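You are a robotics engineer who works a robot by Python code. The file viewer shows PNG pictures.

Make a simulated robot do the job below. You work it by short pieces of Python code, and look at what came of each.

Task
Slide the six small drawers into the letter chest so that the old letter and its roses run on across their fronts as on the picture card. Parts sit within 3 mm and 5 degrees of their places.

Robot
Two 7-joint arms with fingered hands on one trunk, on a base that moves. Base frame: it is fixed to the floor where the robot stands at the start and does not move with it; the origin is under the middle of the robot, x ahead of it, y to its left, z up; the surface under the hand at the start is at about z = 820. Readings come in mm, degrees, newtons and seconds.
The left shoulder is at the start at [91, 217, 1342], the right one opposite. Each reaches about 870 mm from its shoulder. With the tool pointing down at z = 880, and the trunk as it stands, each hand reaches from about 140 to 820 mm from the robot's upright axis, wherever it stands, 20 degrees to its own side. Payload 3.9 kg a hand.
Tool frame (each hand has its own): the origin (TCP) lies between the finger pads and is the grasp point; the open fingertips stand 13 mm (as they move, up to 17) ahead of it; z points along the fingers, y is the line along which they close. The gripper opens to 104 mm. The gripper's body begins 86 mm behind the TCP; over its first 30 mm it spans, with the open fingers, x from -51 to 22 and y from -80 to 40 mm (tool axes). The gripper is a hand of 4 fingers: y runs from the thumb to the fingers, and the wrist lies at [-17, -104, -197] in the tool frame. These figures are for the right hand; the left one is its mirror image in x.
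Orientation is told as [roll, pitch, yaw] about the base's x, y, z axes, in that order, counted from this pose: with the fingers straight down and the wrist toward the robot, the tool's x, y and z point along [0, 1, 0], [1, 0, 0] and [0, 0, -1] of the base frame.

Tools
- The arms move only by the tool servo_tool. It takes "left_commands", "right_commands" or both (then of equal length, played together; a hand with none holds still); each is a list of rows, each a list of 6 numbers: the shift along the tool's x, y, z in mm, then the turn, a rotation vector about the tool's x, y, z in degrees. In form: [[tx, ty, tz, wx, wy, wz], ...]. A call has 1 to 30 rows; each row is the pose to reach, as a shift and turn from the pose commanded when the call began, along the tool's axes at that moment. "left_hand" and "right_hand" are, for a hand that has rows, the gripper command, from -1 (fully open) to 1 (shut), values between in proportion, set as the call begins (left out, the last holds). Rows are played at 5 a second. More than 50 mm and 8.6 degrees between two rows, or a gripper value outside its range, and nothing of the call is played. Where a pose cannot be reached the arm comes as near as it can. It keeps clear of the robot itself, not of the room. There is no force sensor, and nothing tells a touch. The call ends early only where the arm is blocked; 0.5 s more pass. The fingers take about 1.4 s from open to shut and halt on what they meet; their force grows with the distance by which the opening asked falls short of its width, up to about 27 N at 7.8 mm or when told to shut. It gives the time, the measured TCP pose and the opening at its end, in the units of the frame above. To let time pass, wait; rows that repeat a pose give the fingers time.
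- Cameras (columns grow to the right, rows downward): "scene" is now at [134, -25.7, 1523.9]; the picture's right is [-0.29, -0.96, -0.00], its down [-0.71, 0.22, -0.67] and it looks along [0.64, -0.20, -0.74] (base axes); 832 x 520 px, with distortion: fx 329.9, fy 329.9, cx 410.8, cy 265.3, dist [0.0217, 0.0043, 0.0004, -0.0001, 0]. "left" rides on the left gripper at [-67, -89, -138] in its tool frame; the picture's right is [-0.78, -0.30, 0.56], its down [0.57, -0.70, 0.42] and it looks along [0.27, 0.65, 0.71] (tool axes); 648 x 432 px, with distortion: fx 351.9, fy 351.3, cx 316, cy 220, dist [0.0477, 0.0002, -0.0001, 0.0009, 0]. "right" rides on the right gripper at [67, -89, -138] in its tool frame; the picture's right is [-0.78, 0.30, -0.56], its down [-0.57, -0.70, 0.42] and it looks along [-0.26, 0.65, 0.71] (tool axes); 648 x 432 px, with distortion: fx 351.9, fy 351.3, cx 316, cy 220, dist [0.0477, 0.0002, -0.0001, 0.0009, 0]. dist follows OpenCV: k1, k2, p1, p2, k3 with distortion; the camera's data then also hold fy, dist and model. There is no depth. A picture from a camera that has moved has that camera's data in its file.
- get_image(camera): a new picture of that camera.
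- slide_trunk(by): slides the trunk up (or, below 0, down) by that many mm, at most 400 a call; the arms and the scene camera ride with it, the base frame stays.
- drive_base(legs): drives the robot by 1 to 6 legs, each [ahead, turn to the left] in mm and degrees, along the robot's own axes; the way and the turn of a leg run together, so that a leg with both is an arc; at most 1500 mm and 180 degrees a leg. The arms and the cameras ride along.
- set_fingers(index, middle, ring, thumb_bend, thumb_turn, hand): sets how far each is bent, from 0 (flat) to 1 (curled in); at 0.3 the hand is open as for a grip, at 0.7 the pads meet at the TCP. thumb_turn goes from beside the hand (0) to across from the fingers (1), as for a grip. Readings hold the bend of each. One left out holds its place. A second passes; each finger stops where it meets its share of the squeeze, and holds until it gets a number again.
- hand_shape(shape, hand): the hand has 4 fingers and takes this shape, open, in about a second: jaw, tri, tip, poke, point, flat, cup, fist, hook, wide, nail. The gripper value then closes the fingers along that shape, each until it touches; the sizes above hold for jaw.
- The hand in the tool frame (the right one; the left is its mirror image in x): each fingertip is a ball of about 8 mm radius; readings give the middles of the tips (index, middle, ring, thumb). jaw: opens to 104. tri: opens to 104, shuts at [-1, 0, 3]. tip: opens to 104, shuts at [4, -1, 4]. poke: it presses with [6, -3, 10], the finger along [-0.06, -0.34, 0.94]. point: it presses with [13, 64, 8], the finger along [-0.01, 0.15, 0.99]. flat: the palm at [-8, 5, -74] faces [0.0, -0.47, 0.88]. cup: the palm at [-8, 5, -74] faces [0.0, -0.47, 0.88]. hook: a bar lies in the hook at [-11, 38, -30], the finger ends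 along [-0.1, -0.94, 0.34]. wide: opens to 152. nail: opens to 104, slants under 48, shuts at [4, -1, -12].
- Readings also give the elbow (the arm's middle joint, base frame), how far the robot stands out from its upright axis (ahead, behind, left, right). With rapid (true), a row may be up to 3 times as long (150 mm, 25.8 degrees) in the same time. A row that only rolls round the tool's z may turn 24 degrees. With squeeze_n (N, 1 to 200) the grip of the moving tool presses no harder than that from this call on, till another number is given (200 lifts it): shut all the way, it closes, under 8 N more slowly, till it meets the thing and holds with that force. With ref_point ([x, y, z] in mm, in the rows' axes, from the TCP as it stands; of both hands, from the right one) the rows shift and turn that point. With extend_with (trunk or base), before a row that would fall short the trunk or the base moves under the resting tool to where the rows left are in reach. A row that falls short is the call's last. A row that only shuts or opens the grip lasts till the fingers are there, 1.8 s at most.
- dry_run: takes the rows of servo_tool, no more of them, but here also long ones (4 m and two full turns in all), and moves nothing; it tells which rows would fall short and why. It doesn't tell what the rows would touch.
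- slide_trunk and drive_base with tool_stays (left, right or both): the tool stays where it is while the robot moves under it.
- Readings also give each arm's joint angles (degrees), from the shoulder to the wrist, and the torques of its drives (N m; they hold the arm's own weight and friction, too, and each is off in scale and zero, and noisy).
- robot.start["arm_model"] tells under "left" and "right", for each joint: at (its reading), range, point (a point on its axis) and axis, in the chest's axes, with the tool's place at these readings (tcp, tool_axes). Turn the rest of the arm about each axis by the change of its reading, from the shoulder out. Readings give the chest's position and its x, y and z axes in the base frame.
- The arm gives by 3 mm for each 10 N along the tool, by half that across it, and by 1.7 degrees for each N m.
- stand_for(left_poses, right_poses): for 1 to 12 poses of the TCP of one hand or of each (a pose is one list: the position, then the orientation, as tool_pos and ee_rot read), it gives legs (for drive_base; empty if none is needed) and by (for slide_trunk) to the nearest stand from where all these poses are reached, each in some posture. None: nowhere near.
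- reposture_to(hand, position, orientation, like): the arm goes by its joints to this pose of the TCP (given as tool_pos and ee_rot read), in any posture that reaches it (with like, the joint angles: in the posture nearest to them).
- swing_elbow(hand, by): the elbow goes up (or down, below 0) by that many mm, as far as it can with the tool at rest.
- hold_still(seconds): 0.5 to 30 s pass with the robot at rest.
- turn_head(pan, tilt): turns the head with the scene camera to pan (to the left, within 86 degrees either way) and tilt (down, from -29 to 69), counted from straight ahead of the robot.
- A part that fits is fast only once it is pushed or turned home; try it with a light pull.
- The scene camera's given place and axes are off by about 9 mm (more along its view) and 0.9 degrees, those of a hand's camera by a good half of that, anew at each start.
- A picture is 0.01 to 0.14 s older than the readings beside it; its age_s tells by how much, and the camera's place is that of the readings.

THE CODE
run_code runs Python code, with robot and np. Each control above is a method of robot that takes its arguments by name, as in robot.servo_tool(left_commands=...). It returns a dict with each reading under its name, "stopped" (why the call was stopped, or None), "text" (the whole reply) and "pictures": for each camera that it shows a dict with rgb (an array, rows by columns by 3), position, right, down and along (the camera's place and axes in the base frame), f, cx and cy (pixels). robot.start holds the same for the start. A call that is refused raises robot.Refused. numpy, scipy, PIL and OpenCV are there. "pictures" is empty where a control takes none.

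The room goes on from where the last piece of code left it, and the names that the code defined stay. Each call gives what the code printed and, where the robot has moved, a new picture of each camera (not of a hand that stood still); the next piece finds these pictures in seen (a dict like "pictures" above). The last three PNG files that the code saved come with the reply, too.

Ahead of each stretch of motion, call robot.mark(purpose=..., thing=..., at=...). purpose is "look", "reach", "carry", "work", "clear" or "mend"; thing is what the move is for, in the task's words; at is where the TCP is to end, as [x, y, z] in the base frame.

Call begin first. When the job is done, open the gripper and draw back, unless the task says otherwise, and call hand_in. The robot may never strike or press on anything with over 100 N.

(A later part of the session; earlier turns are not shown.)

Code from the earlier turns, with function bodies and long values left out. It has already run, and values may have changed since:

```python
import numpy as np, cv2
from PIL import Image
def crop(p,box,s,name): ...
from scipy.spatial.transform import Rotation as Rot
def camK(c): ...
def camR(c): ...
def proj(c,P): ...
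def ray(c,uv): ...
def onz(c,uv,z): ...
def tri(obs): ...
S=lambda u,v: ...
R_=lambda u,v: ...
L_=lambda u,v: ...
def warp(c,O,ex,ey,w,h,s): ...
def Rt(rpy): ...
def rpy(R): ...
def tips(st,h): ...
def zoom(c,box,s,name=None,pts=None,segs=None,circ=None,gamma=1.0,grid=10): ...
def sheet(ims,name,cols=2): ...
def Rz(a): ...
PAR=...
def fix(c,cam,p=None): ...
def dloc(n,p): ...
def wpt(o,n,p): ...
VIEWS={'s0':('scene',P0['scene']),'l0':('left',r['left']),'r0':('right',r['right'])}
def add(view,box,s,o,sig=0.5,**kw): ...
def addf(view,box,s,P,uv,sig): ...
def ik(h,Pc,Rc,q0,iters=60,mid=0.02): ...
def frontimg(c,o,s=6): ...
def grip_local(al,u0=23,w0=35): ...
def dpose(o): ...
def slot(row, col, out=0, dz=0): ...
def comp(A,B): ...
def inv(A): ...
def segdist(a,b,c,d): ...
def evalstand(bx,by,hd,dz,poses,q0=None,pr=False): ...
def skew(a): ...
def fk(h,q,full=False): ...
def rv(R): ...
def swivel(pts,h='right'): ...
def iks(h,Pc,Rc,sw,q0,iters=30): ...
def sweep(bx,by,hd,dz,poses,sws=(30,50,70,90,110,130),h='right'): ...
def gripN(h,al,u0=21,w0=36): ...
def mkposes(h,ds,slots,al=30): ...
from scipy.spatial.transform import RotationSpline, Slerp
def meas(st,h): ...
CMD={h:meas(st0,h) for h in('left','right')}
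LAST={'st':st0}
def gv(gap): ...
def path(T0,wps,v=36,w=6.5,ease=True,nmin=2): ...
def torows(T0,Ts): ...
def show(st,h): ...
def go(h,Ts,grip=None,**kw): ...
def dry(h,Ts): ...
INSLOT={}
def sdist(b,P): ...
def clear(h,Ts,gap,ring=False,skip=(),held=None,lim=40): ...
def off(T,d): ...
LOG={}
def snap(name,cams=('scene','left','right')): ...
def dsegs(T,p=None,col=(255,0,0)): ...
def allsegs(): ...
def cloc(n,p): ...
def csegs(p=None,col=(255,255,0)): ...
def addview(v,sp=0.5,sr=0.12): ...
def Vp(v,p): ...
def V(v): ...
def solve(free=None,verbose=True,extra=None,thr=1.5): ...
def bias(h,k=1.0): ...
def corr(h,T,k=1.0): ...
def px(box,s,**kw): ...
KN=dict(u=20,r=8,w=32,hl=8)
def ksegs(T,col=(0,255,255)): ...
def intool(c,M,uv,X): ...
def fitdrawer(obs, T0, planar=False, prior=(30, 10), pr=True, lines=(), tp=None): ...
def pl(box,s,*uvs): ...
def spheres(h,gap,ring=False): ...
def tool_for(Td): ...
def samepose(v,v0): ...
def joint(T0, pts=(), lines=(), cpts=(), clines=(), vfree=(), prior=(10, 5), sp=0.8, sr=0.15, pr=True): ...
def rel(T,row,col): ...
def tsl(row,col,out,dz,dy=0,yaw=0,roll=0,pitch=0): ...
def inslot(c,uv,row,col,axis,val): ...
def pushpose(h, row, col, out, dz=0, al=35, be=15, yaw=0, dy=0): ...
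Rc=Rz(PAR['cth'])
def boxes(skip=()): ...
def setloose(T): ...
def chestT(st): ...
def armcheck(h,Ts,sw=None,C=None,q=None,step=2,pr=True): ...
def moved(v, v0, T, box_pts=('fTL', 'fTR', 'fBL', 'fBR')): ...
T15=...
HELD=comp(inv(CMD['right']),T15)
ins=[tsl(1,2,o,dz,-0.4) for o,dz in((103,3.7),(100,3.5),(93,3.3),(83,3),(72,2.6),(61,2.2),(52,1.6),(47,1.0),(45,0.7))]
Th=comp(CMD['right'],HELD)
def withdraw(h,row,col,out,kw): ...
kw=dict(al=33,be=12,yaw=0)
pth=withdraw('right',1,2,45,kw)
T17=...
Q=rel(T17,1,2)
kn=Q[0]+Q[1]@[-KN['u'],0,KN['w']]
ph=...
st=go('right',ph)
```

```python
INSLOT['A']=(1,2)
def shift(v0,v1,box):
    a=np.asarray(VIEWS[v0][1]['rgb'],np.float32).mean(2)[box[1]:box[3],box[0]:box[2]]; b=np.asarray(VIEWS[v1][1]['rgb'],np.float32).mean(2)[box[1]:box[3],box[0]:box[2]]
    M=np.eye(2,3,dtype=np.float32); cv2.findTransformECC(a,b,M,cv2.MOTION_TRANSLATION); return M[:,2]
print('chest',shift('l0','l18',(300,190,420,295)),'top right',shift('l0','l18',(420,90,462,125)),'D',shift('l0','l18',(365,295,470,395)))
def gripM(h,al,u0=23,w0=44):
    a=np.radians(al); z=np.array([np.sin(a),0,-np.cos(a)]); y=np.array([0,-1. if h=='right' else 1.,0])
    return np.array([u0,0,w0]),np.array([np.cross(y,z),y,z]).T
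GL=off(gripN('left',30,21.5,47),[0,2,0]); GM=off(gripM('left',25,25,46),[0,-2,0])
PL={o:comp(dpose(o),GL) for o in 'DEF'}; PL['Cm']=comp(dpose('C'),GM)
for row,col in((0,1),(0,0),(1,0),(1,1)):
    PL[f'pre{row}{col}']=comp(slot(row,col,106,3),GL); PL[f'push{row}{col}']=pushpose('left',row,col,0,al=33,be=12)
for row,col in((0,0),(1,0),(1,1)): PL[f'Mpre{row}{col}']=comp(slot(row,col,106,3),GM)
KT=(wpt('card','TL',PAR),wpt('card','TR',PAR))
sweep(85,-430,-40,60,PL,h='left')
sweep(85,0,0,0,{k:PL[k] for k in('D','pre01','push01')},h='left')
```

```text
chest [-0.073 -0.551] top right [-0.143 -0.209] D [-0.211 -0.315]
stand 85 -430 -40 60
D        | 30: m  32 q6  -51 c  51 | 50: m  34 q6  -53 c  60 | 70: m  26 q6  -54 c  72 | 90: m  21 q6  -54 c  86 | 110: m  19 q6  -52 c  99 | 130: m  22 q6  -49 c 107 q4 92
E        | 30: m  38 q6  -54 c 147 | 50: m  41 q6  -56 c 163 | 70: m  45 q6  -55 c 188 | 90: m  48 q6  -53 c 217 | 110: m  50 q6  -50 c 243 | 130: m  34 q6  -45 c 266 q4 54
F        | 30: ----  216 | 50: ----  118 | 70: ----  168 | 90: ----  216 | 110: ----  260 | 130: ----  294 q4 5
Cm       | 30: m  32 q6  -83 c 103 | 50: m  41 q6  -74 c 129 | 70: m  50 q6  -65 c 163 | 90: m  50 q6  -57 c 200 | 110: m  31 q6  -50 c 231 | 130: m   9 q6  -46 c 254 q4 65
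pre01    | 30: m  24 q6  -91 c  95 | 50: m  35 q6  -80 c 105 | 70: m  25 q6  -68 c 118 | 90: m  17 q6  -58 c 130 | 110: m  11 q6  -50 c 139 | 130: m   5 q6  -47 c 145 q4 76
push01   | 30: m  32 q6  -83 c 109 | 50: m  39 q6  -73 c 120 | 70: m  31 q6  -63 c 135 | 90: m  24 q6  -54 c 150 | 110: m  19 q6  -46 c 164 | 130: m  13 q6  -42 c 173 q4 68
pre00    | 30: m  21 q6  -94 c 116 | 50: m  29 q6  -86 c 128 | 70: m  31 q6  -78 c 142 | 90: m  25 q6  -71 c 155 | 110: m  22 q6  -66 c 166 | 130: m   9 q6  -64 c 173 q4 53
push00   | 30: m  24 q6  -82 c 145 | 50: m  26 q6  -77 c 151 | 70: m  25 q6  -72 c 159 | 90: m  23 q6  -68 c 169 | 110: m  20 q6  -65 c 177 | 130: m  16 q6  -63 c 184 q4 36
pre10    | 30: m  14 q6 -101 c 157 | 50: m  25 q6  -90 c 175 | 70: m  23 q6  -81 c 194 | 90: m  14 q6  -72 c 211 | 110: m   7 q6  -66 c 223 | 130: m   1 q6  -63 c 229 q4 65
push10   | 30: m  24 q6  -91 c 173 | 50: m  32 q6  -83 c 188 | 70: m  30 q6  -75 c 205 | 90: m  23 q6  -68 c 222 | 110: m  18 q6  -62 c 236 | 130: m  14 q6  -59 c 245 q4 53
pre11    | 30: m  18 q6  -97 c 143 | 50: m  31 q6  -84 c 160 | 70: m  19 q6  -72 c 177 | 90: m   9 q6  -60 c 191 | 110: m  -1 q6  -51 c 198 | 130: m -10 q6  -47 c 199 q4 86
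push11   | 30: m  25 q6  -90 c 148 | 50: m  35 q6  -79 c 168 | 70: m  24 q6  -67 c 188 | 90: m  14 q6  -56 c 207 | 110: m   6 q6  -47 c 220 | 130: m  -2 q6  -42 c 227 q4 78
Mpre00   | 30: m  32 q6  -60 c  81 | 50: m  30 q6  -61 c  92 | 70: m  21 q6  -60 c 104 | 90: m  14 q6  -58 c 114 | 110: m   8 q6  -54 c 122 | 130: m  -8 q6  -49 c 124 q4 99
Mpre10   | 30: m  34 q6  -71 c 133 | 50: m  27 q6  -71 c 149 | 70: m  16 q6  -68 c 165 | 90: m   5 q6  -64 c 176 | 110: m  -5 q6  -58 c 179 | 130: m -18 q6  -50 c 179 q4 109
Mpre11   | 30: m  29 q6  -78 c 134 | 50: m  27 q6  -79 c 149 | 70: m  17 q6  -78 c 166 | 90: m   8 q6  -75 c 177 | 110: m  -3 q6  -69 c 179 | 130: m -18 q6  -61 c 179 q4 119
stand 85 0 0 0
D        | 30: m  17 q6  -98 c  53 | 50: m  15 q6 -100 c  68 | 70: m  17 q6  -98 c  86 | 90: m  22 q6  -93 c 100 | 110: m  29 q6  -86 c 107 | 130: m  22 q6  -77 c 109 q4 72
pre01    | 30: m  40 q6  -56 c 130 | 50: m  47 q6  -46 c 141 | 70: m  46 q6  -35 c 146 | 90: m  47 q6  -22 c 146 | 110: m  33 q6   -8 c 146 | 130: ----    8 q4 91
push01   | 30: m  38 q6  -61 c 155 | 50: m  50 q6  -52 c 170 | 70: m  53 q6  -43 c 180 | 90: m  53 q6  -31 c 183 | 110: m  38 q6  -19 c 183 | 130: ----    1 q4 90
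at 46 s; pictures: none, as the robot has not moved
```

```python
def table(bx,by,hd,dz,poses,sw,q0,pr=True):
    C=(np.array([bx,by,1322.9+dz]),Rz(hd)); o=[]
    for k,T in poses.items():
        Pc,Rc_=comp(inv(C),T); q,_,_=ik('left',Pc,Rc_,q0,iters=15)
        q,e,m,pts=iks('left',Pc,Rc_,sw,q); W=pts@C[1].T+C[0]; c=segdist(W[3],W[5],*KT)
        o.append((k,e<1,round(m),round(c),round(q[3])))
        if pr: print(f'{k:7s}',np.round(q),'ok' if e<1 else 'NO','margin',round(m),'card',round(c))
    return o
sel={k:PL[k] for k in('D','F','Cm','push00','pre11','Mpre11')}
for by,hd,dz in((-430,-50,40),(-460,-45,40),(-460,-55,60),(-490,-45,60),(-480,-40,30),(-400,-55,30)):
    print(by,hd,dz,table(85,by,hd,dz,sel,70,[30,49,20,100,58,-70,20],pr=False))
table(85,-460,-45,40,PL,70,[30,49,20,100,58,-70,20]);
print(swivel(fk('left',st['left_joint angles'],True)[2],'left'))
```

```text
-430 -50 40 [('D', np.True_, 18, 69, 92), ('F', np.True_, 39, 222, 41), ('Cm', np.True_, 48, 149, 82), ('push00', np.True_, 20, 159, 34), ('pre11', np.True_, 12, 174, 93), ('Mpre11', np.True_, 8, 163, 120)]
-460 -45 40 [('D', np.True_, 21, 69, 89), ('F', np.True_, 38, 225, 40), ('Cm', np.True_, 46, 147, 80), ('push00', np.False_, -33, 216, 5), ('pre11', np.True_, 16, 174, 89), ('Mpre11', np.True_, 11, 163, 117)]
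-460 -55 60 [('D', np.True_, 18, 74, 82), ('F', np.True_, 45, 229, 47), ('Cm', np.True_, 45, 154, 80), ('push00', np.False_, 14, 158, 22), ('pre11', np.True_, 12, 179, 80), ('Mpre11', np.True_, 7, 165, 113)]
-490 -45 60 [('D', np.True_, 23, 73, 81), ('F', np.True_, 37, 241, 39), ('Cm', np.True_, 45, 154, 76), ('push00', np.False_, 15, 147, 22), ('pre11', np.True_, 18, 179, 79), ('Mpre11', np.True_, 12, 165, 111)]
-480 -40 30 [('D', np.True_, 24, 67, 89), ('F', np.True_, 37, 222, 39), ('Cm', np.True_, 45, 141, 79), ('push00', np.False_, -20, 230, 5), ('pre11', np.True_, 19, 173, 87), ('Mpre11', np.True_, 14, 161, 117)]
-400 -55 30 [('D', np.True_, 14, 67, 96), ('F', np.True_, 43, 211, 45), ('Cm', np.True_, 49, 145, 85), ('push00', np.True_, 23, 149, 50), ('pre11', np.True_, 9, 171, 98), ('Mpre11', np.True_, 5, 162, 123)]
D       [-45.  30.  25.  89.  -5. -50.  46.] ok margin 21 card 69
E       [ 13.  54. -31.  58.  11. -58.  57.] ok margin 56 card 169
F       [ 41.  41. -62.  40.  23. -61.  65.] ok margin 38 card 225
Cm      [  2.  52. -10.  80.  98. -69. -48.] ok margin 46 card 147
pre01   [ -44.   36.   53.   79.  103.  -75. -127.] ok margin 22 card 116
push01  [ -39.   44.   49.   68.   97.  -68. -134.] ok margin 27 card 134
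pre00   [ -36.   49.   56.   48.  104.  -85. -142.] ok margin 30 card 138
push00  [ -26.   71.  180.    5.  -29.  -75. -164.] NO margin -33 card 216
pre10   [ -46.   47.   62.   63.  108.  -87. -132.] ok margin 20 card 190
push10  [ -38.   58.   57.   45.  101.  -81. -143.] ok margin 28 card 205
pre11   [ -50.   37.   59.   89.  106.  -78. -119.] ok margin 16 card 174
push11  [ -46.   45.   56.   79.   98.  -72. -125.] ok margin 20 card 185
Mpre00  [-49.  29.  31.  96.   4. -57. 123.] ok margin 17 card 101
Mpre10  [-54.  30.  38. 107.  11. -65. 118.] ok margin 12 card 162
Mpre11  [-55.  31.  30. 117.   6. -74. 128.] ok margin 11 card 163
89.72321600490726
at 46 s; pictures: none, as the robot has not moved
```

```python
c0=CMD['right']; park=(np.array([400,-400,1170.]),Rt([0,0,40]))
pth=path(c0,[off(c0,Rc@[-30,-6,14]),(np.array([560,-300,1110.]),Rt([-15,5,66])),park],v=38)
clear('right',pth,96,lim=60); armcheck('right',pth)
robot.mark(purpose='clear',thing='drawer with the postmark',at=[float(a) for a in park[0]])
st=go('right',pth)
snap('19'); samepose('l19','l0'); samepose('s19','s0')
zoom(V('s19'),(265,160,555,335),4.5,'a.png',gamma=0.7,segs=allsegs())
robot.mark(purpose='look',thing='the floor on the way to the second stand',at=[float(a) for a in park[0]])
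o=robot.turn_head(pan=-86,tilt=55); print(o['text'][-400:])
```

```text
clearance {'chest': (31.0, 'mid', 0), 'top': (25.5, 'ringc', 0), 'Aknob': (9.0, 'mid', 0)}
arm: swivel 47 margins [51, 43, 35, 29, 23, 17, 14, 13] clear {} q [-12.  53.  39. 131.  89. -96. -19.]
t=49.7 stopped=None pos=[ 401.2 -401.3 1170. ] rpy=[-0.2, -0.1, 40.0] err=[ 1.2 -1.3  0. ] roterr=[-0.089 -0.205 -0.   ] gap=93.4
  q=[-10.4, 51.8, 39.5, 131.1, 87.8, -97.5, -19.1] elbow=[49.1, -460.8, 1155.4] chest=[-0.8, -0.2, 1320.9] tips=[[11.9, 55.5, 4.4], [-11.6, 56.2, 3.7], [-30.3, -6.4, -54.6], [-0.4, -58.1, 2.8]]
30.9, 88.0, -97.7, -18.9]
right_joint torques: [5.21, 10.33, 6.85, 3.02, -0.27, 0.52, -0.03]
right_elbow: [47.5, -462.6, 1154.1]
trunk travel left (down, up): [-775.0, 165.0]
robot x, y, heading: [-3.2, -0.7, -0.4]
stands out: [633.0, 235.0, 392.0, 534.0]
chest position: [-0.6, -0.2, 1321.0]
chest axes: [[1.0, 0.0, -0.0001], [0.0, 1.0, 0.0001], [0.0001, -0.0001, 1.0]]
head pan, tilt: [-86.0, 55.0]
at 51 s; pictures: scene, right, a.png
```

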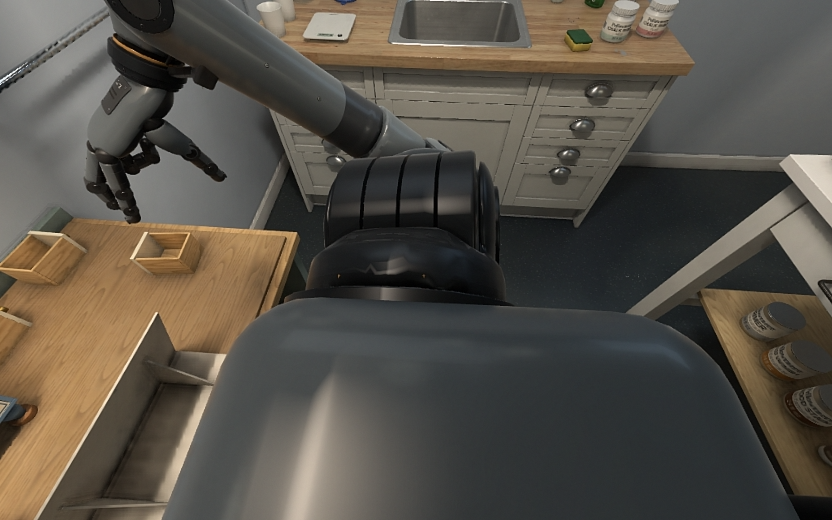

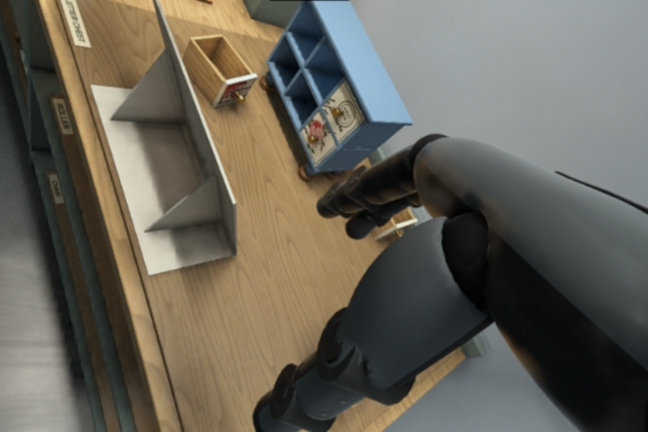

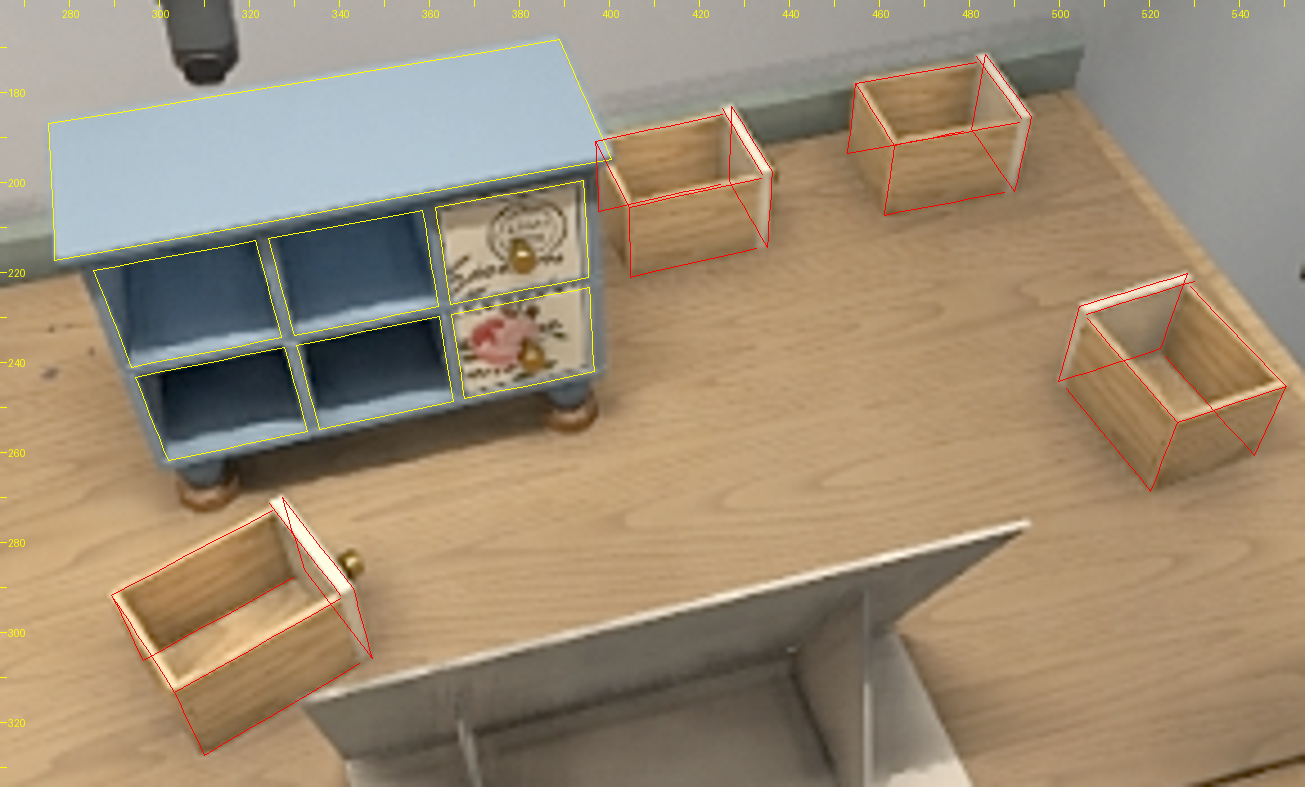

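```python
snap('20',('scene',)); c=V('s20')
print('leg',onz(c,(632,312),0),onz(c,(632,312),150))
for z in(750,850,950): print('top corner',z,onz(c,(781,164),z),onz(c,(831,220),z))
print('shelf',onz(c,(702,290),300),onz(c,(702,290),450),onz(c,(800,490),450))
print('counter',onz(c,(577,225),0),onz(c,(310,212),0),onz(c,(693,66),900))
print('bench',onz(c,(298,233),826),onz(c,(286,237),834))
def drv(legs,x=0,y=0,h=0):
    for a,t in legs:
        for i in range(100): h+=t/200; x+=a/100*np.cos(np.radians(h)); y+=a/100*np.sin(np.radians(h)); h+=t/200
    return x,y,h
print(drv([[80,-90],[290,0],[85,42]]))
o=robot.stand_for(left_poses=[[float(a) for a in np.r_[PL[k][0],rpy(PL[k][1])]] for k in('D','E','F','Cm','pre01','push00','push10','pre11','Mpre11')]); print(o['text'])
```

```text
leg [-983.191 -849.188    0.   ] [-878.395 -772.597  150.   ]
top corner 750 [-1089.368 -1027.702   750.   ] [-1091.794  -788.39    750.   ]
top corner 850 [-934.804 -901.174  850.   ] [-936.904 -694.028  850.   ]
top corner 950 [-780.239 -774.645  950.   ] [-782.013 -599.666  950.   ]
shelf [-1080.386  -810.927   300.   ] [-937.048 -719.899  450.   ] [-918.34 -143.76  450.  ]
counter [ -842.728 -1399.403     0.   ] [  743.765 -1425.002     0.   ] [ -839.954 -1340.007   900.   ]
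bench [ 381.089 -611.247  826.   ] [ 404.374 -590.595  834.   ]
(np.float64(80.71400500312576), np.float64(-418.5198165729689), -48.00000000000103)
legs: [[0.0, -45.0], [212.1, 0.0], [0.0, -45.0]]
by: -200.0
at 51 s; pictures: scene
```

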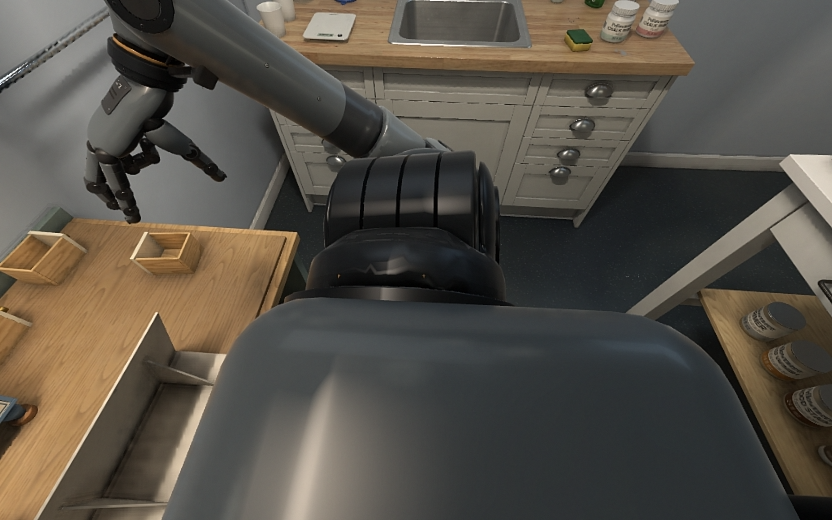

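```python
robot.mark(purpose='reach',thing='the four remaining drawers',at=[float(a) for a in PL['D'][0]])
st=robot.drive_base(legs=[[80,-90],[290,0],[85,42]]); LAST['st']=st; print(st['text'])
```

```text
time: 59.3
left_tool_pos: [458.1, -832.5, 1289.0]
left_ee_rot: [0.1, 0.0, -47.0]
left_finger_gap: 103.7
left_shape: jaw
left_bend: [0.3, 0.3, 0.3, 0.3, 0.98]
left_fingertips: [[-11.5, 59.3, 2.6], [11.2, 59.4, 4.5], [35.2, 60.0, 0.3], [-0.2, -60.2, 1.3]]
left_joint angles: [91.8, 45.8, -55.6, 93.0, -113.1, 93.6, -117.6]
left_joint torques: [18.1, 4.07, 9.86, -1.6, -0.15, -0.32, 0.05]
left_elbow: [568.8, -453.8, 1400.3]
right_tool_pos: [71.5, -983.4, 1169.4]
right_ee_rot: [0.2, 0.1, -6.9]
right_finger_gap: 93.4
right_shape: tri
right_bend: [0.32, 0.33, 0.95, 0.36, 0.98]
right_fingertips: [[11.9, 55.5, 4.4], [-11.6, 56.2, 3.7], [-30.3, -6.4, -54.6], [-0.4, -58.1, 2.8]]
right_joint angles: [-10.2, 52.0, 39.4, 130.7, 88.0, -97.7, -18.9]
right_joint torques: [5.0, 9.94, 6.63, 3.08, -0.25, 0.56, 0.0]
right_elbow: [-213.7, -768.4, 1156.4]
trunk travel left (down, up): [-774.0, 166.0]
robot x, y, heading: [89.9, -416.2, -46.9]
stands out: [632.0, 238.0, 392.0, 535.0]
chest position: [89.6, -416.9, 1321.1]
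chest axes: [[0.6832, -0.7303, 0.0005], [0.7302, 0.6832, 0.0008], [-0.0009, -0.0001, 1.0]]
head pan, tilt: [-86.0, 55.0]
at 59 s; pictures: scene, right, left
```

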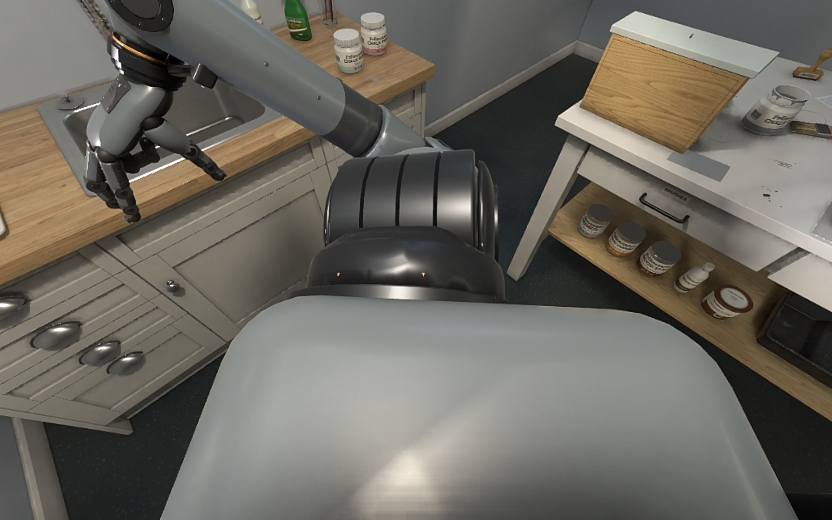

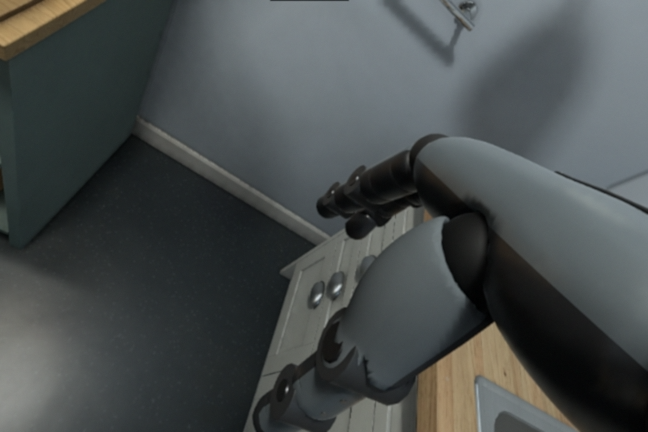

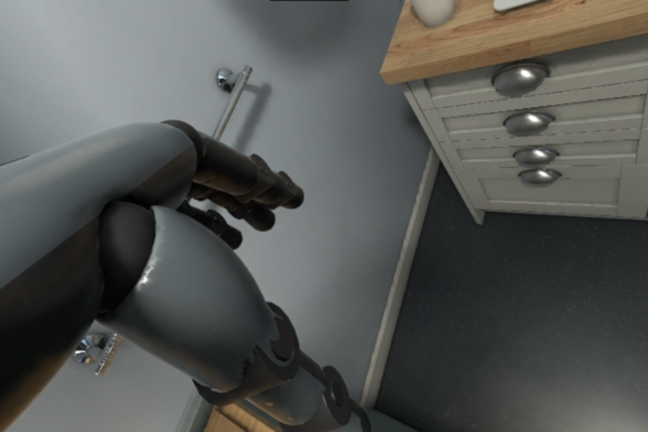

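```python
robot.mark(purpose='look',thing='the chest and the remaining drawers',at=[float(a) for a in st['left_tool_pos']])
st=robot.turn_head(pan=62,tilt=42); LAST['st']=st
CMD={h:meas(st,h) for h in('left','right')}
snap('21',('scene',))
zoom(V('s21'),(0,0,832,520),1.8,'a.png',gamma=0.7,segs=allsegs())
for dz in(0,40): print(dz,table(89.6,-416.9,-46.9,dz,sel,70,[30,49,20,100,58,-70,20],pr=False))
```

```text
0 [('D', np.True_, 16, 62, 102), ('F', np.True_, 46, 193, 48), ('Cm', np.True_, 48, 129, 88), ('push00', np.True_, 24, 138, 60), ('pre11', np.True_, 10, 166, 102), ('Mpre11', np.True_, 8, 156, 127)]
40 [('D', np.True_, 19, 69, 95), ('F', np.True_, 32, 229, 34), ('Cm', np.True_, 50, 152, 81), ('push00', np.True_, 28, 152, 51), ('pre11', np.True_, 13, 173, 98), ('Mpre11', np.True_, 10, 163, 122)]
at 62 s; pictures: scene, a.png
```

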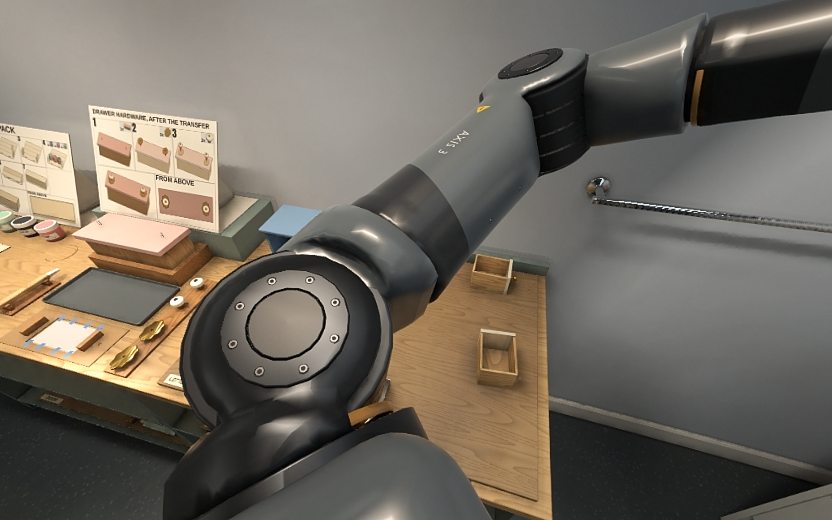

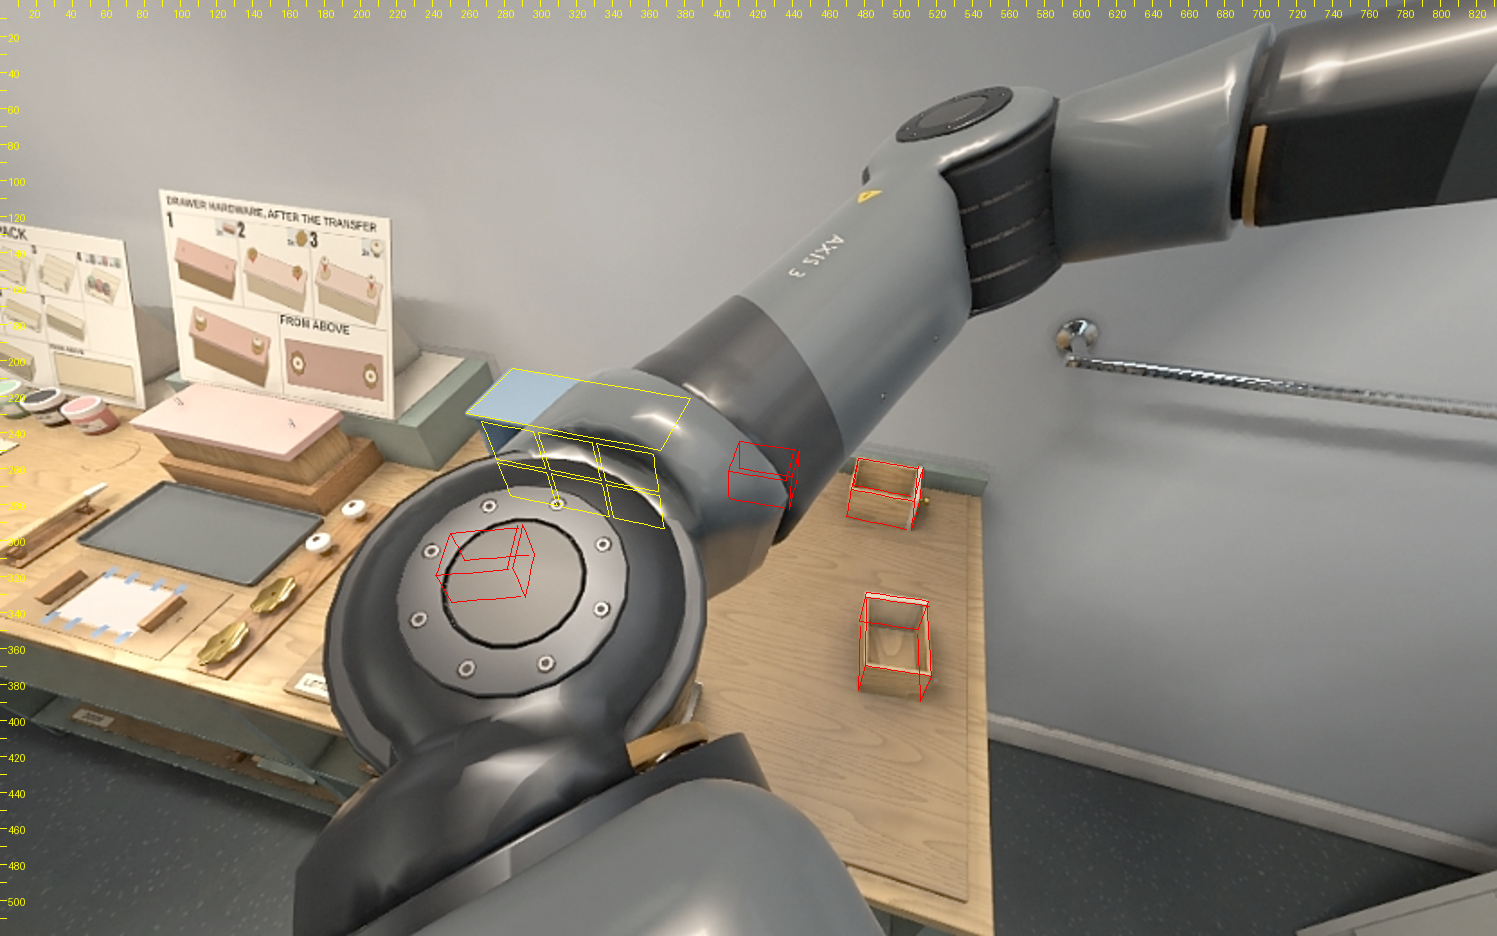

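```python
DZ=30
C2=(np.array([89.6,-416.9,1321.1+DZ]),Rz(-46.9))
TD=comp(dpose('D'),GL)
for sw in(70,90,110,130):
    q,e,m,pts=iks('left',*comp(inv(C2),TD),sw,[-45,30,25,89,-5,-50,46]); W=pts@C2[1].T+C2[0]; print(sw,np.round(q),round(m),round(segdist(W[3],W[5],*KT)),np.round(W[3]))
hiD=off(TD,[10,-40,230])
for sw in(70,90):
    qh,e,m,pts=iks('left',*comp(inv(C2),hiD),sw,[-45,30,25,89,-5,-50,46]); print('hi',sw,np.round(qh),round(m),e)
def jpath(q0,q1,C,n=16):
    out=[]
    for t in np.linspace(0,1,n):
        P,R_,pts,_=fk('left',np.array(q0)+t*(np.array(q1)-q0),True); out.append((comp(C,(P,R_)),pts@C[1].T+C[0]))
    return out
qh=iks('left',*comp(inv(C2),hiD),80,[-45,30,25,89,-5,-50,46])[0]
J=jpath(np.array(st['left_joint angles']),qh,C2)
for T,W in J[::2]: print(np.round(T[0]),np.round(W[5]))
clear('left',[T for T,W in J],104,ring=True,lim=150)
```

```text
70 [-48.  28.  23.  97.  -6. -56.  49.] 18 67 [ 248.  -82. 1177.]
90 [-56.  42.  14.  97.  -2. -55.  66.] 10 83 [ 279.  -42. 1235.]
110 [-61.  58.   5.  98.   3. -53.  83.] 5 97 [ 325.  -25. 1292.]
130 [-65.  74.  -4.  98.   6. -50. 101.] 1 106 [ 381.  -30. 1342.]
hi 70 [-59.  36.  46. 129.  18. -84.  38.] 7 0.020383354578269675
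hi 90 [-76.  47.  46. 129.  26. -76.  53.] -10 0.1107646904382158
[ 459. -832. 1318.] [ 400. -744. 1515.]
[ 363. -854. 1323.] [ 451. -713. 1473.]
[ 391. -848. 1412.] [ 518. -664. 1426.]
[ 554. -795. 1456.] [ 583. -592. 1369.]
[ 746. -667. 1391.] [ 630. -494. 1309.]
[ 850. -473. 1258.] [ 647. -380. 1263.]
[ 831. -261. 1143.] [ 634. -265. 1248.]
[ 724.  -85. 1101.] [ 602. -169. 1268.]
clearance {'chest': (50.0, 'th', 13), 'top': (49.2, 'th', 13), 'card': (142.8, 'th', 15), 'wall': (77.9, 'ring', 11), 'Aknob': (89.1, 'th', 13)}
at 62 s; pictures: none, as the robot has not moved
```

```python
via=(np.array([690,-610,1200.]),Rz(95)@gripN('left',25)[1]); print(rpy(via[1]))
for sw in(50,70,90):
    qv,e,m,pts=iks('left',*comp(inv(C2),via),sw,[13,54,-31,90,11,-58,57]); print(sw,np.round(qv),round(m),e)
qv=iks('left',*comp(inv(C2),via),75,[13,54,-31,90,11,-58,57])[0]
J=jpath(np.array(st['left_joint angles']),qv,C2)
for T,W in J[::2]: print(np.round(T[0]),np.round(W[5]))
clear('left',[T for T,W in J],104,ring=True,lim=200)
```

```text
[25.  0.  5.]
50 [  46.   42.  -33.  103.   18. -135.   67.] -20 0.008322257295059142
70 [  55.   56.  -47.  108.   42. -129.   84.] -14 0.0033196399966810898
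90 [  72.   67.  -68.  111.   60. -119.   94.] -4 0.1905997252728342
[ 459. -832. 1318.] [ 400. -744. 1515.]
[ 343. -879. 1360.] [ 412. -729. 1511.]
[ 306. -899. 1478.] [ 432. -717. 1508.]
[ 389. -907. 1579.] [ 458. -709. 1504.]
[ 542. -901. 1584.] [ 489. -703. 1493.]
[ 676. -862. 1484.] [ 523. -700. 1474.]
[ 732. -783. 1341.] [ 555. -696. 1445.]
[ 715. -671. 1229.] [ 581. -691. 1407.]
clearance {'wall': (164.4, 'ring', 13)}
at 62 s; pictures: none, as the robot has not moved
```

```python
for P,e3 in(([720,-600,1130],[10,-10,0]),([720,-580,1100],[15,-10,5]),([700,-600,1120],[0,-10,0]),([720,-560,1080],[20,-5,10])):
    via=(np.array(P,float),Rt(e3))
    qv,e,m,pts=iks('left',*comp(inv(C2),via),75,[13,54,-31,90,11,-58,57]); print(P,e3,np.round(qv),round(m),round(e,1))
    J=jpath(np.array(st['left_joint angles']),qv,C2); A=np.array([T[0] for T,W in J]); d=A[-1]-A[0]; d/=np.linalg.norm(d)
    print('  dev',np.linalg.norm(np.cross(A-A[0],d),axis=1).max(),A.max(0),A.min(0)); clear('left',[T for T,W in J],104,ring=True,lim=200)
```

```text
[720, -600, 1130] [10, -10, 0] [  39.   66.  -47.  118.   26. -106.   92.] 9 0.0
  dev 210.55527586443904 [ 737.221 -599.984 1513.945] [ 325.814 -897.091 1129.995]
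clearance {'wall': (162.5, 'ring', 14)}
[720, -580, 1100] [15, -10, 5] [  39.   64.  -51.  114.   25. -111.   95.] 4 0.1
  dev 209.14992863503932 [ 744.828 -579.936 1500.06 ] [ 328.907 -907.691 1099.978]
clearance {'wall': (154.8, 'ring', 13), 'C': (185.3, 'th', 15)}
[700, -600, 1120] [0, -10, 0] [ 30.  69. -43. 125.  23. -99.  99.] 16 0.0
  dev 181.14721728941706 [ 711.358 -599.987 1491.347] [ 327.648 -883.31  1119.995]
clearance {'wall': (184.9, 'ring', 14)}
[720, -560, 1080] [20, -5, 10] [  39.   62.  -51.  110.   32. -114.   95.] 1 0.1
  dev 226.00403220504825 [ 758.635 -559.881 1503.571] [ 333.134 -914.502 1079.969]
clearance {'wall': (138.6, 'ring', 13), 'F': (194.1, 'idx', 15), 'C': (167.8, 'th', 15), 'Cknob': (199.7, 'th', 15)}
at 62 s; pictures: none, as the robot has not moved
```

```python
robot.mark(purpose='reach',thing='drawer with the big rose',at=[float(a) for a in TD[0]])
st=robot.slide_trunk(by=30)
st=robot.hand_shape(shape='tri',hand='left')
st=robot.reposture_to(hand='left',position=[700,-600,1120],orientation=[0,-10,0],like=[30,69,-43,125,23,-99,99]); LAST['st']=st
CMD['left']=(np.array([700,-600,1120.]),Rt([0,-10,0])); CMD['right']=meas(st,'right')
show(st,'left'); print(swivel(fk('left',st['left_joint angles'],True)[2],'left'))
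snap('22',('scene','left'))
zoom(V('l22'),(0,0,648,432),2,'a.png',gamma=0.6,segs=allsegs(),circ=tips(st,'left'))
```

```text
t=68.6 stopped=None pos=[ 700.1 -599.9 1118.8] rpy=[0.2, -9.8, 0.1] err=[ 0.1  0.1 -1.2] roterr=[0.197 0.2   0.134] gap=103.7
  q=[29.3, 68.3, -42.0, 125.2, 22.7, -99.3, 98.9] elbow=[570.5, -233.8, 1265.9] chest=[90.2, -415.7, 1351.6] tips=[[-11.5, 59.3, 2.6], [11.2, 59.4, 4.5], [30.2, -7.3, -54.2], [-0.2, -60.2, 1.3]]
74.06717321775716
at 69 s; pictures: scene, right, left, a.png
```

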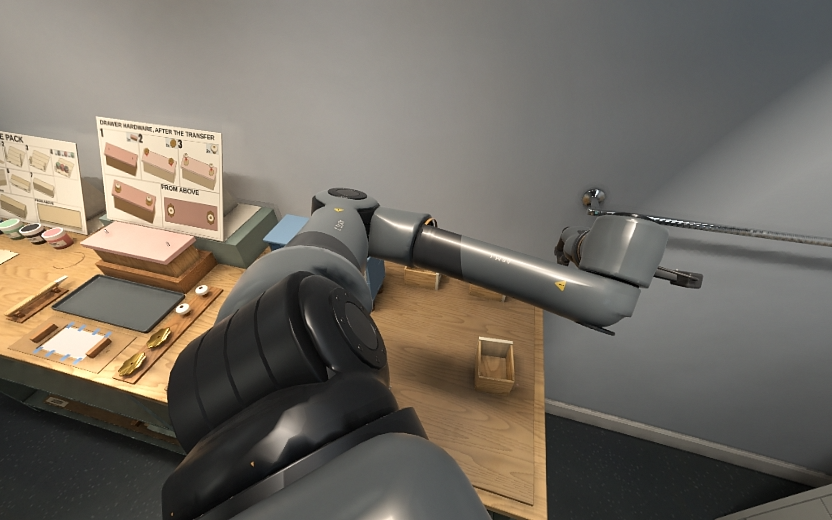

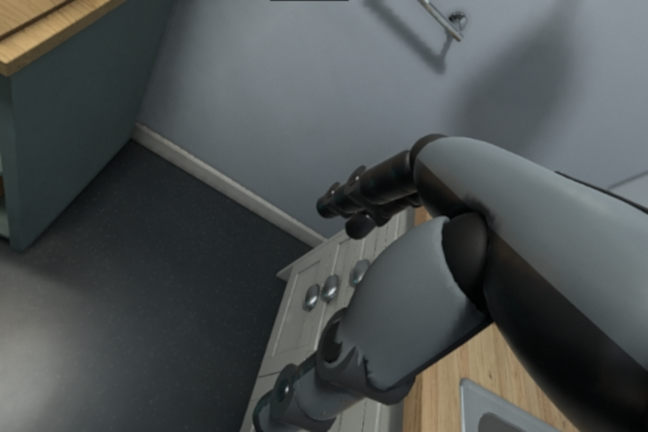

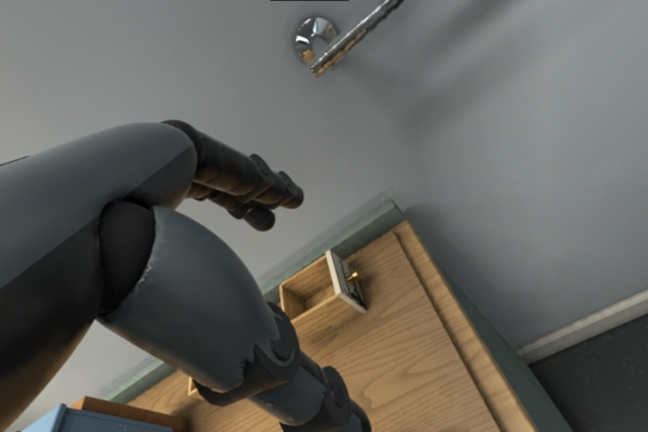

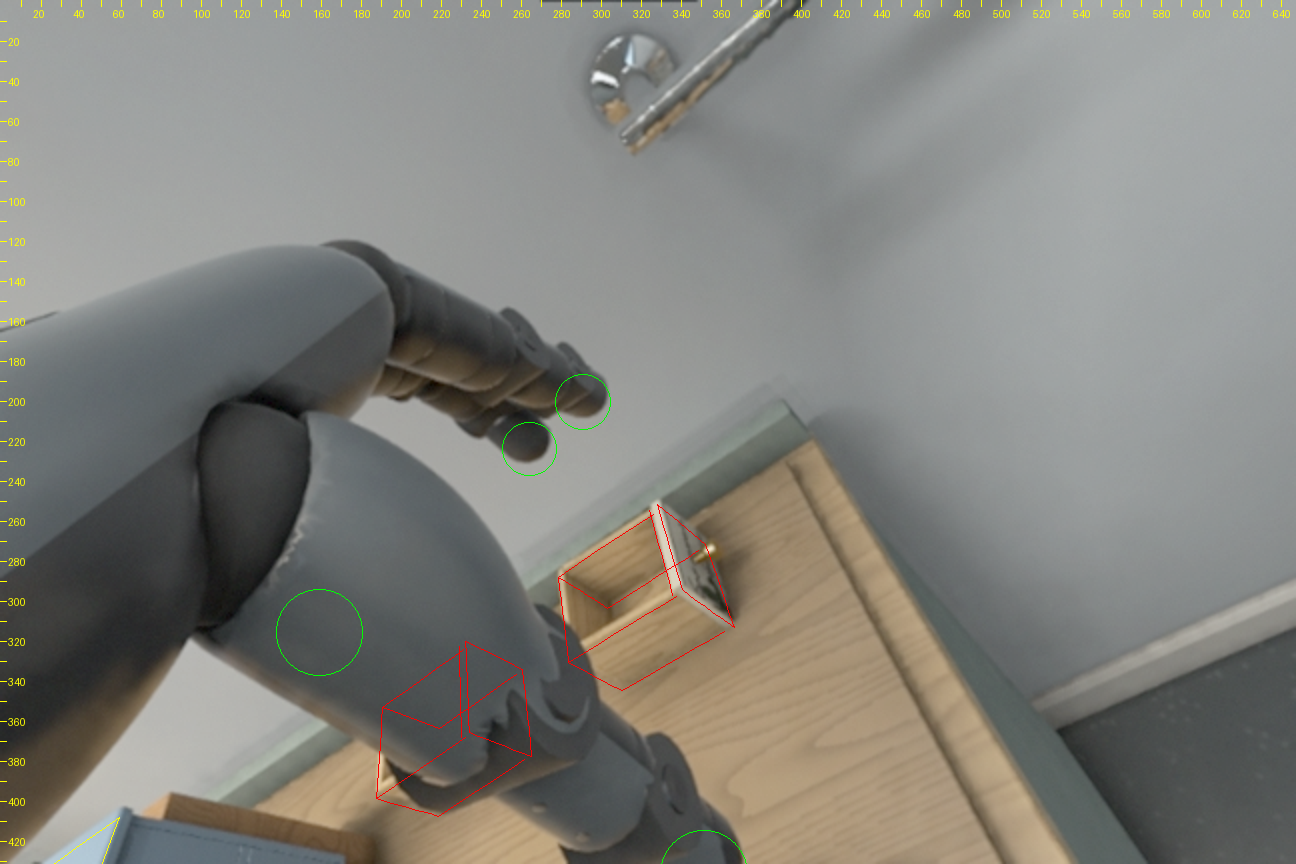

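```python
ims=[frontimg(V('l22'),'F',4),frontimg(V('r3'),'E',4),frontimg(V('r19'),'E',4),frontimg(V('r10'),'D',4)]
sheet(ims,'b.png',4)
TL,TR,BL=[wpt('card',n,PAR) for n in('TL','TR','BL')]
ex=(TL-TR)/np.linalg.norm(TL-TR); ey=(BL-TL)/np.linalg.norm(BL-TL)
sheet([Image.fromarray(warp(V(v),TR,ex,ey,300,210,2.2)) for v in('r12','r10','r17','l0')],'a.png')
c0=CMD['left']; preD=comp(dpose('D'),off(GL,[-8,0,40]))
def sl(A,B,t): return Slerp([0,1],Rot.from_matrix([A[1],B[1]]))(t).as_matrix()
wps=[(np.array([700,-380,1020.]),sl(c0,preD,0.3)),(np.array([655,-190,985.]),sl(c0,preD,0.6)),(np.array([646,-40,960.]),sl(c0,preD,0.95)),preD]
pth=path(c0,wps,v=36); print(len(pth))
clear('left',pth+path(preD,[TD]),98,lim=60); armcheck('left',pth+[TD]); dry('left',pth+[TD]);
```

```text
21
clearance {'chest': (21.7, 'idx', 13), 'top': (15.1, 'mid', 12), 'card': (35.0, 'th', 24), 'table': (30.0, 'idx', 24), 'D': (4.7, 'idx', 23), 'Dknob': (36.1, 'idx', 24), 'Bknob': (40.3, 'idx', 14), 'Aknob': (4.9, 'idx', 14)}
arm: swivel 74 margins [16, 15, 14, 13, 13, 12, 12, 9, 9, 11, 13, 16] clear {'card': (21, 21)} q [-50.  31.  21.  97.  -6. -56.  53.]
every row is in reach
left fingertips at the last pose, as now bent (base frame): [[704.0, 30.0, 873.0], [698.0, 50.0, 884.0], [639.0, 16.0, 943.0], [588.0, 0.0, 881.0]]
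at 69 s; pictures: scene, b.png, a.png
```

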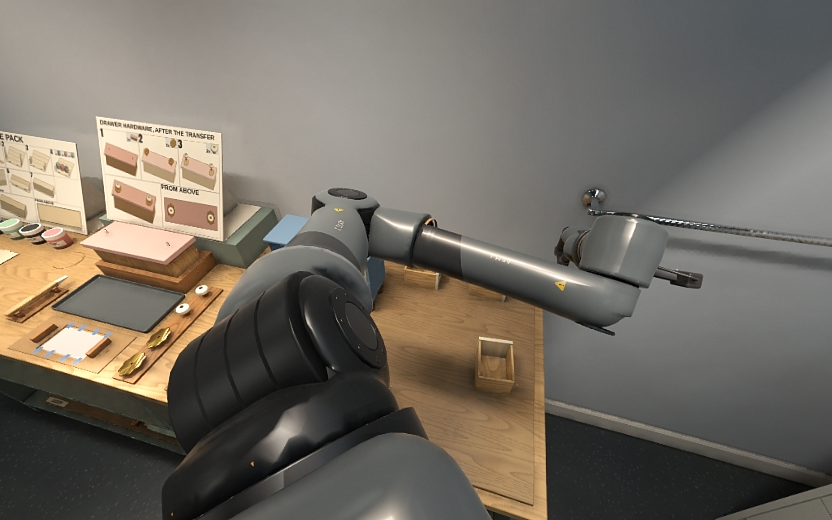

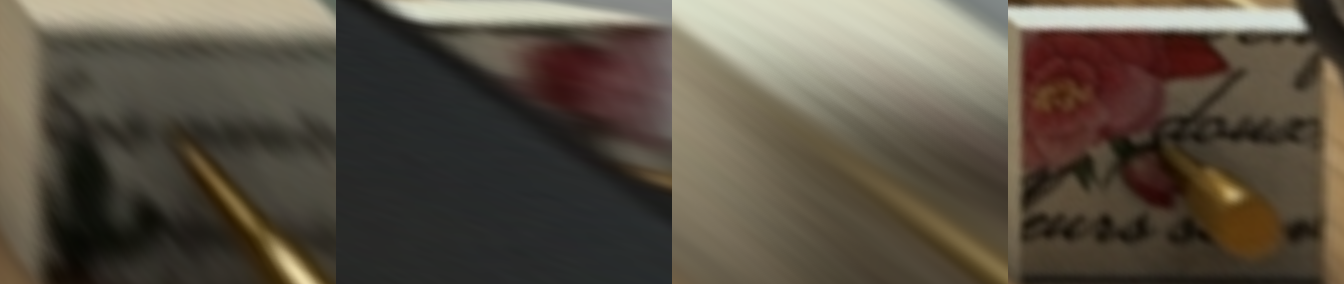

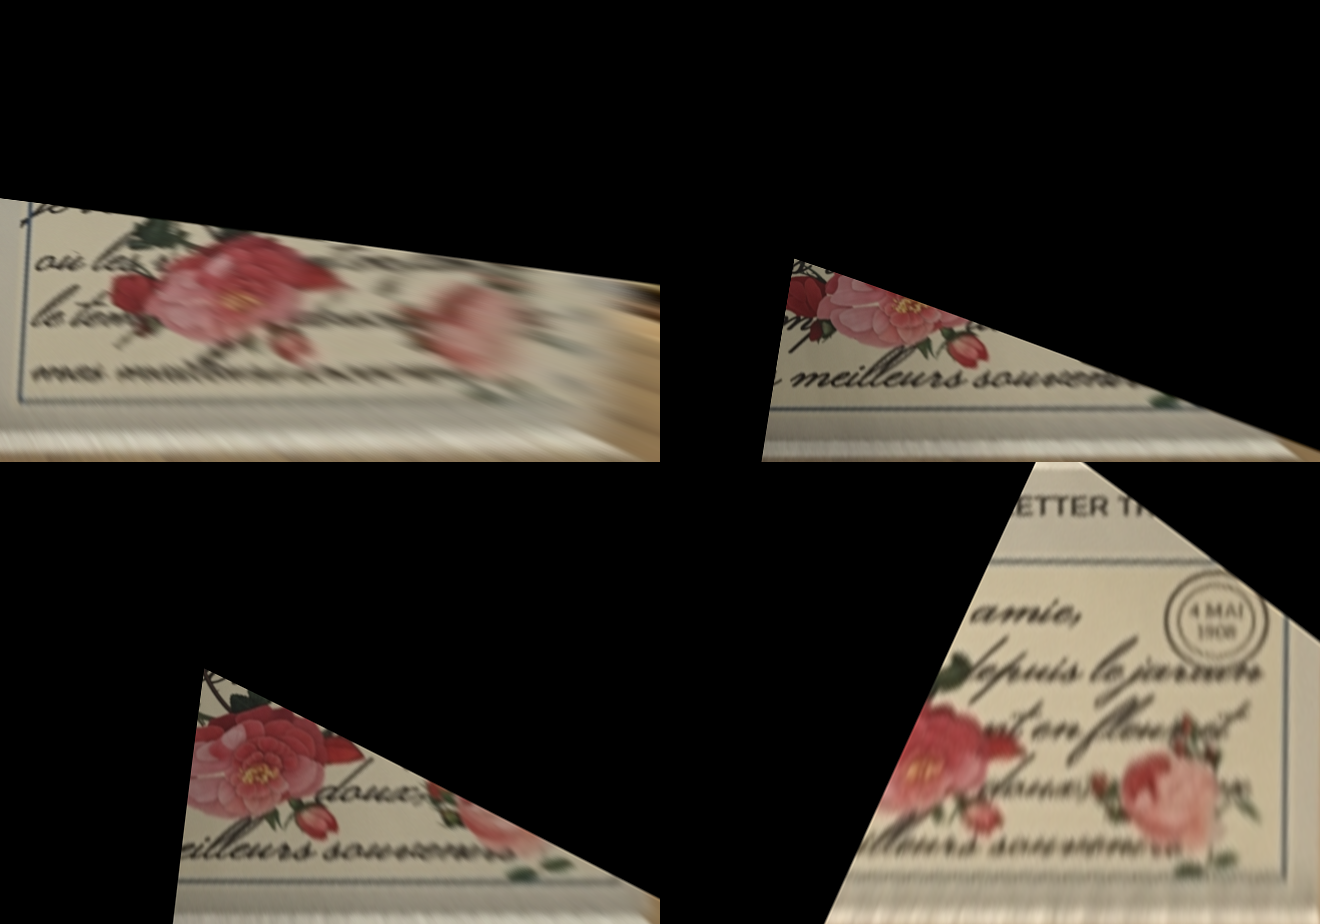

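```python
wps=[(np.array([675,-380,1020.]),sl(c0,preD,0.3)),(np.array([622,-200,985.]),sl(c0,preD,0.65)),(np.array([634,-50,965.]),sl(c0,preD,0.97)),preD]
pth=path(c0,wps,v=36); print(len(pth))
clear('left',pth+path(preD,[TD]),98,lim=60); armcheck('left',pth+[TD])
st=go('left',pth,grip=gv(98))
print(swivel(fk('left',st['left_joint angles'],True)[2],'left'))
snap('23',('scene','left'))
zoom(V('l23'),(0,0,648,432),2,'a.png',gamma=0.6,segs=allsegs(),circ=tips(st,'left'))
armcheck('left',[CMD['left'],TD],step=1);
```

```text
21
clearance {'chest': (32.1, 'mid', 20), 'top': (42.5, 'palm', 20), 'card': (35.0, 'th', 24), 'table': (30.0, 'idx', 24), 'D': (4.7, 'idx', 23), 'Dknob': (36.1, 'idx', 24), 'Bknob': (52.1, 'idx', 14), 'Aknob': (30.5, 'idx', 15)}
arm: swivel 74 margins [16, 14, 12, 10, 9, 7, 9, 7, 8, 11, 13, 16] clear {'card': (21, 21)} q [-50.  31.  21.  97.  -6. -56.  53.]
t=73.4 stopped=None pos=[647.8  14.3 920.1] rpy=[30.0, 0.0, 19.5] err=[ 0.155  2.512 -1.405] roterr=[0.    0.    0.135] gap=98.3
  q=[-30.8, 113.8, -64.3, 106.9, 6.3, -39.4, 143.2] elbow=[503.9, -130.3, 1440.3] chest=[90.1, -415.5, 1351.6] tips=[[-12.2, 56.1, 3.6], [10.3, 57.3, 4.0], [30.2, -7.3, -54.2], [-0.5, -57.1, 2.1]]
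175.20215662737428
arm: swivel 175 margins [29, 27] clear {'card': (61, 1)} q [  13.  106. -110.  101.    3.  -41.  145.]
at 73 s; pictures: scene, left, a.png
```

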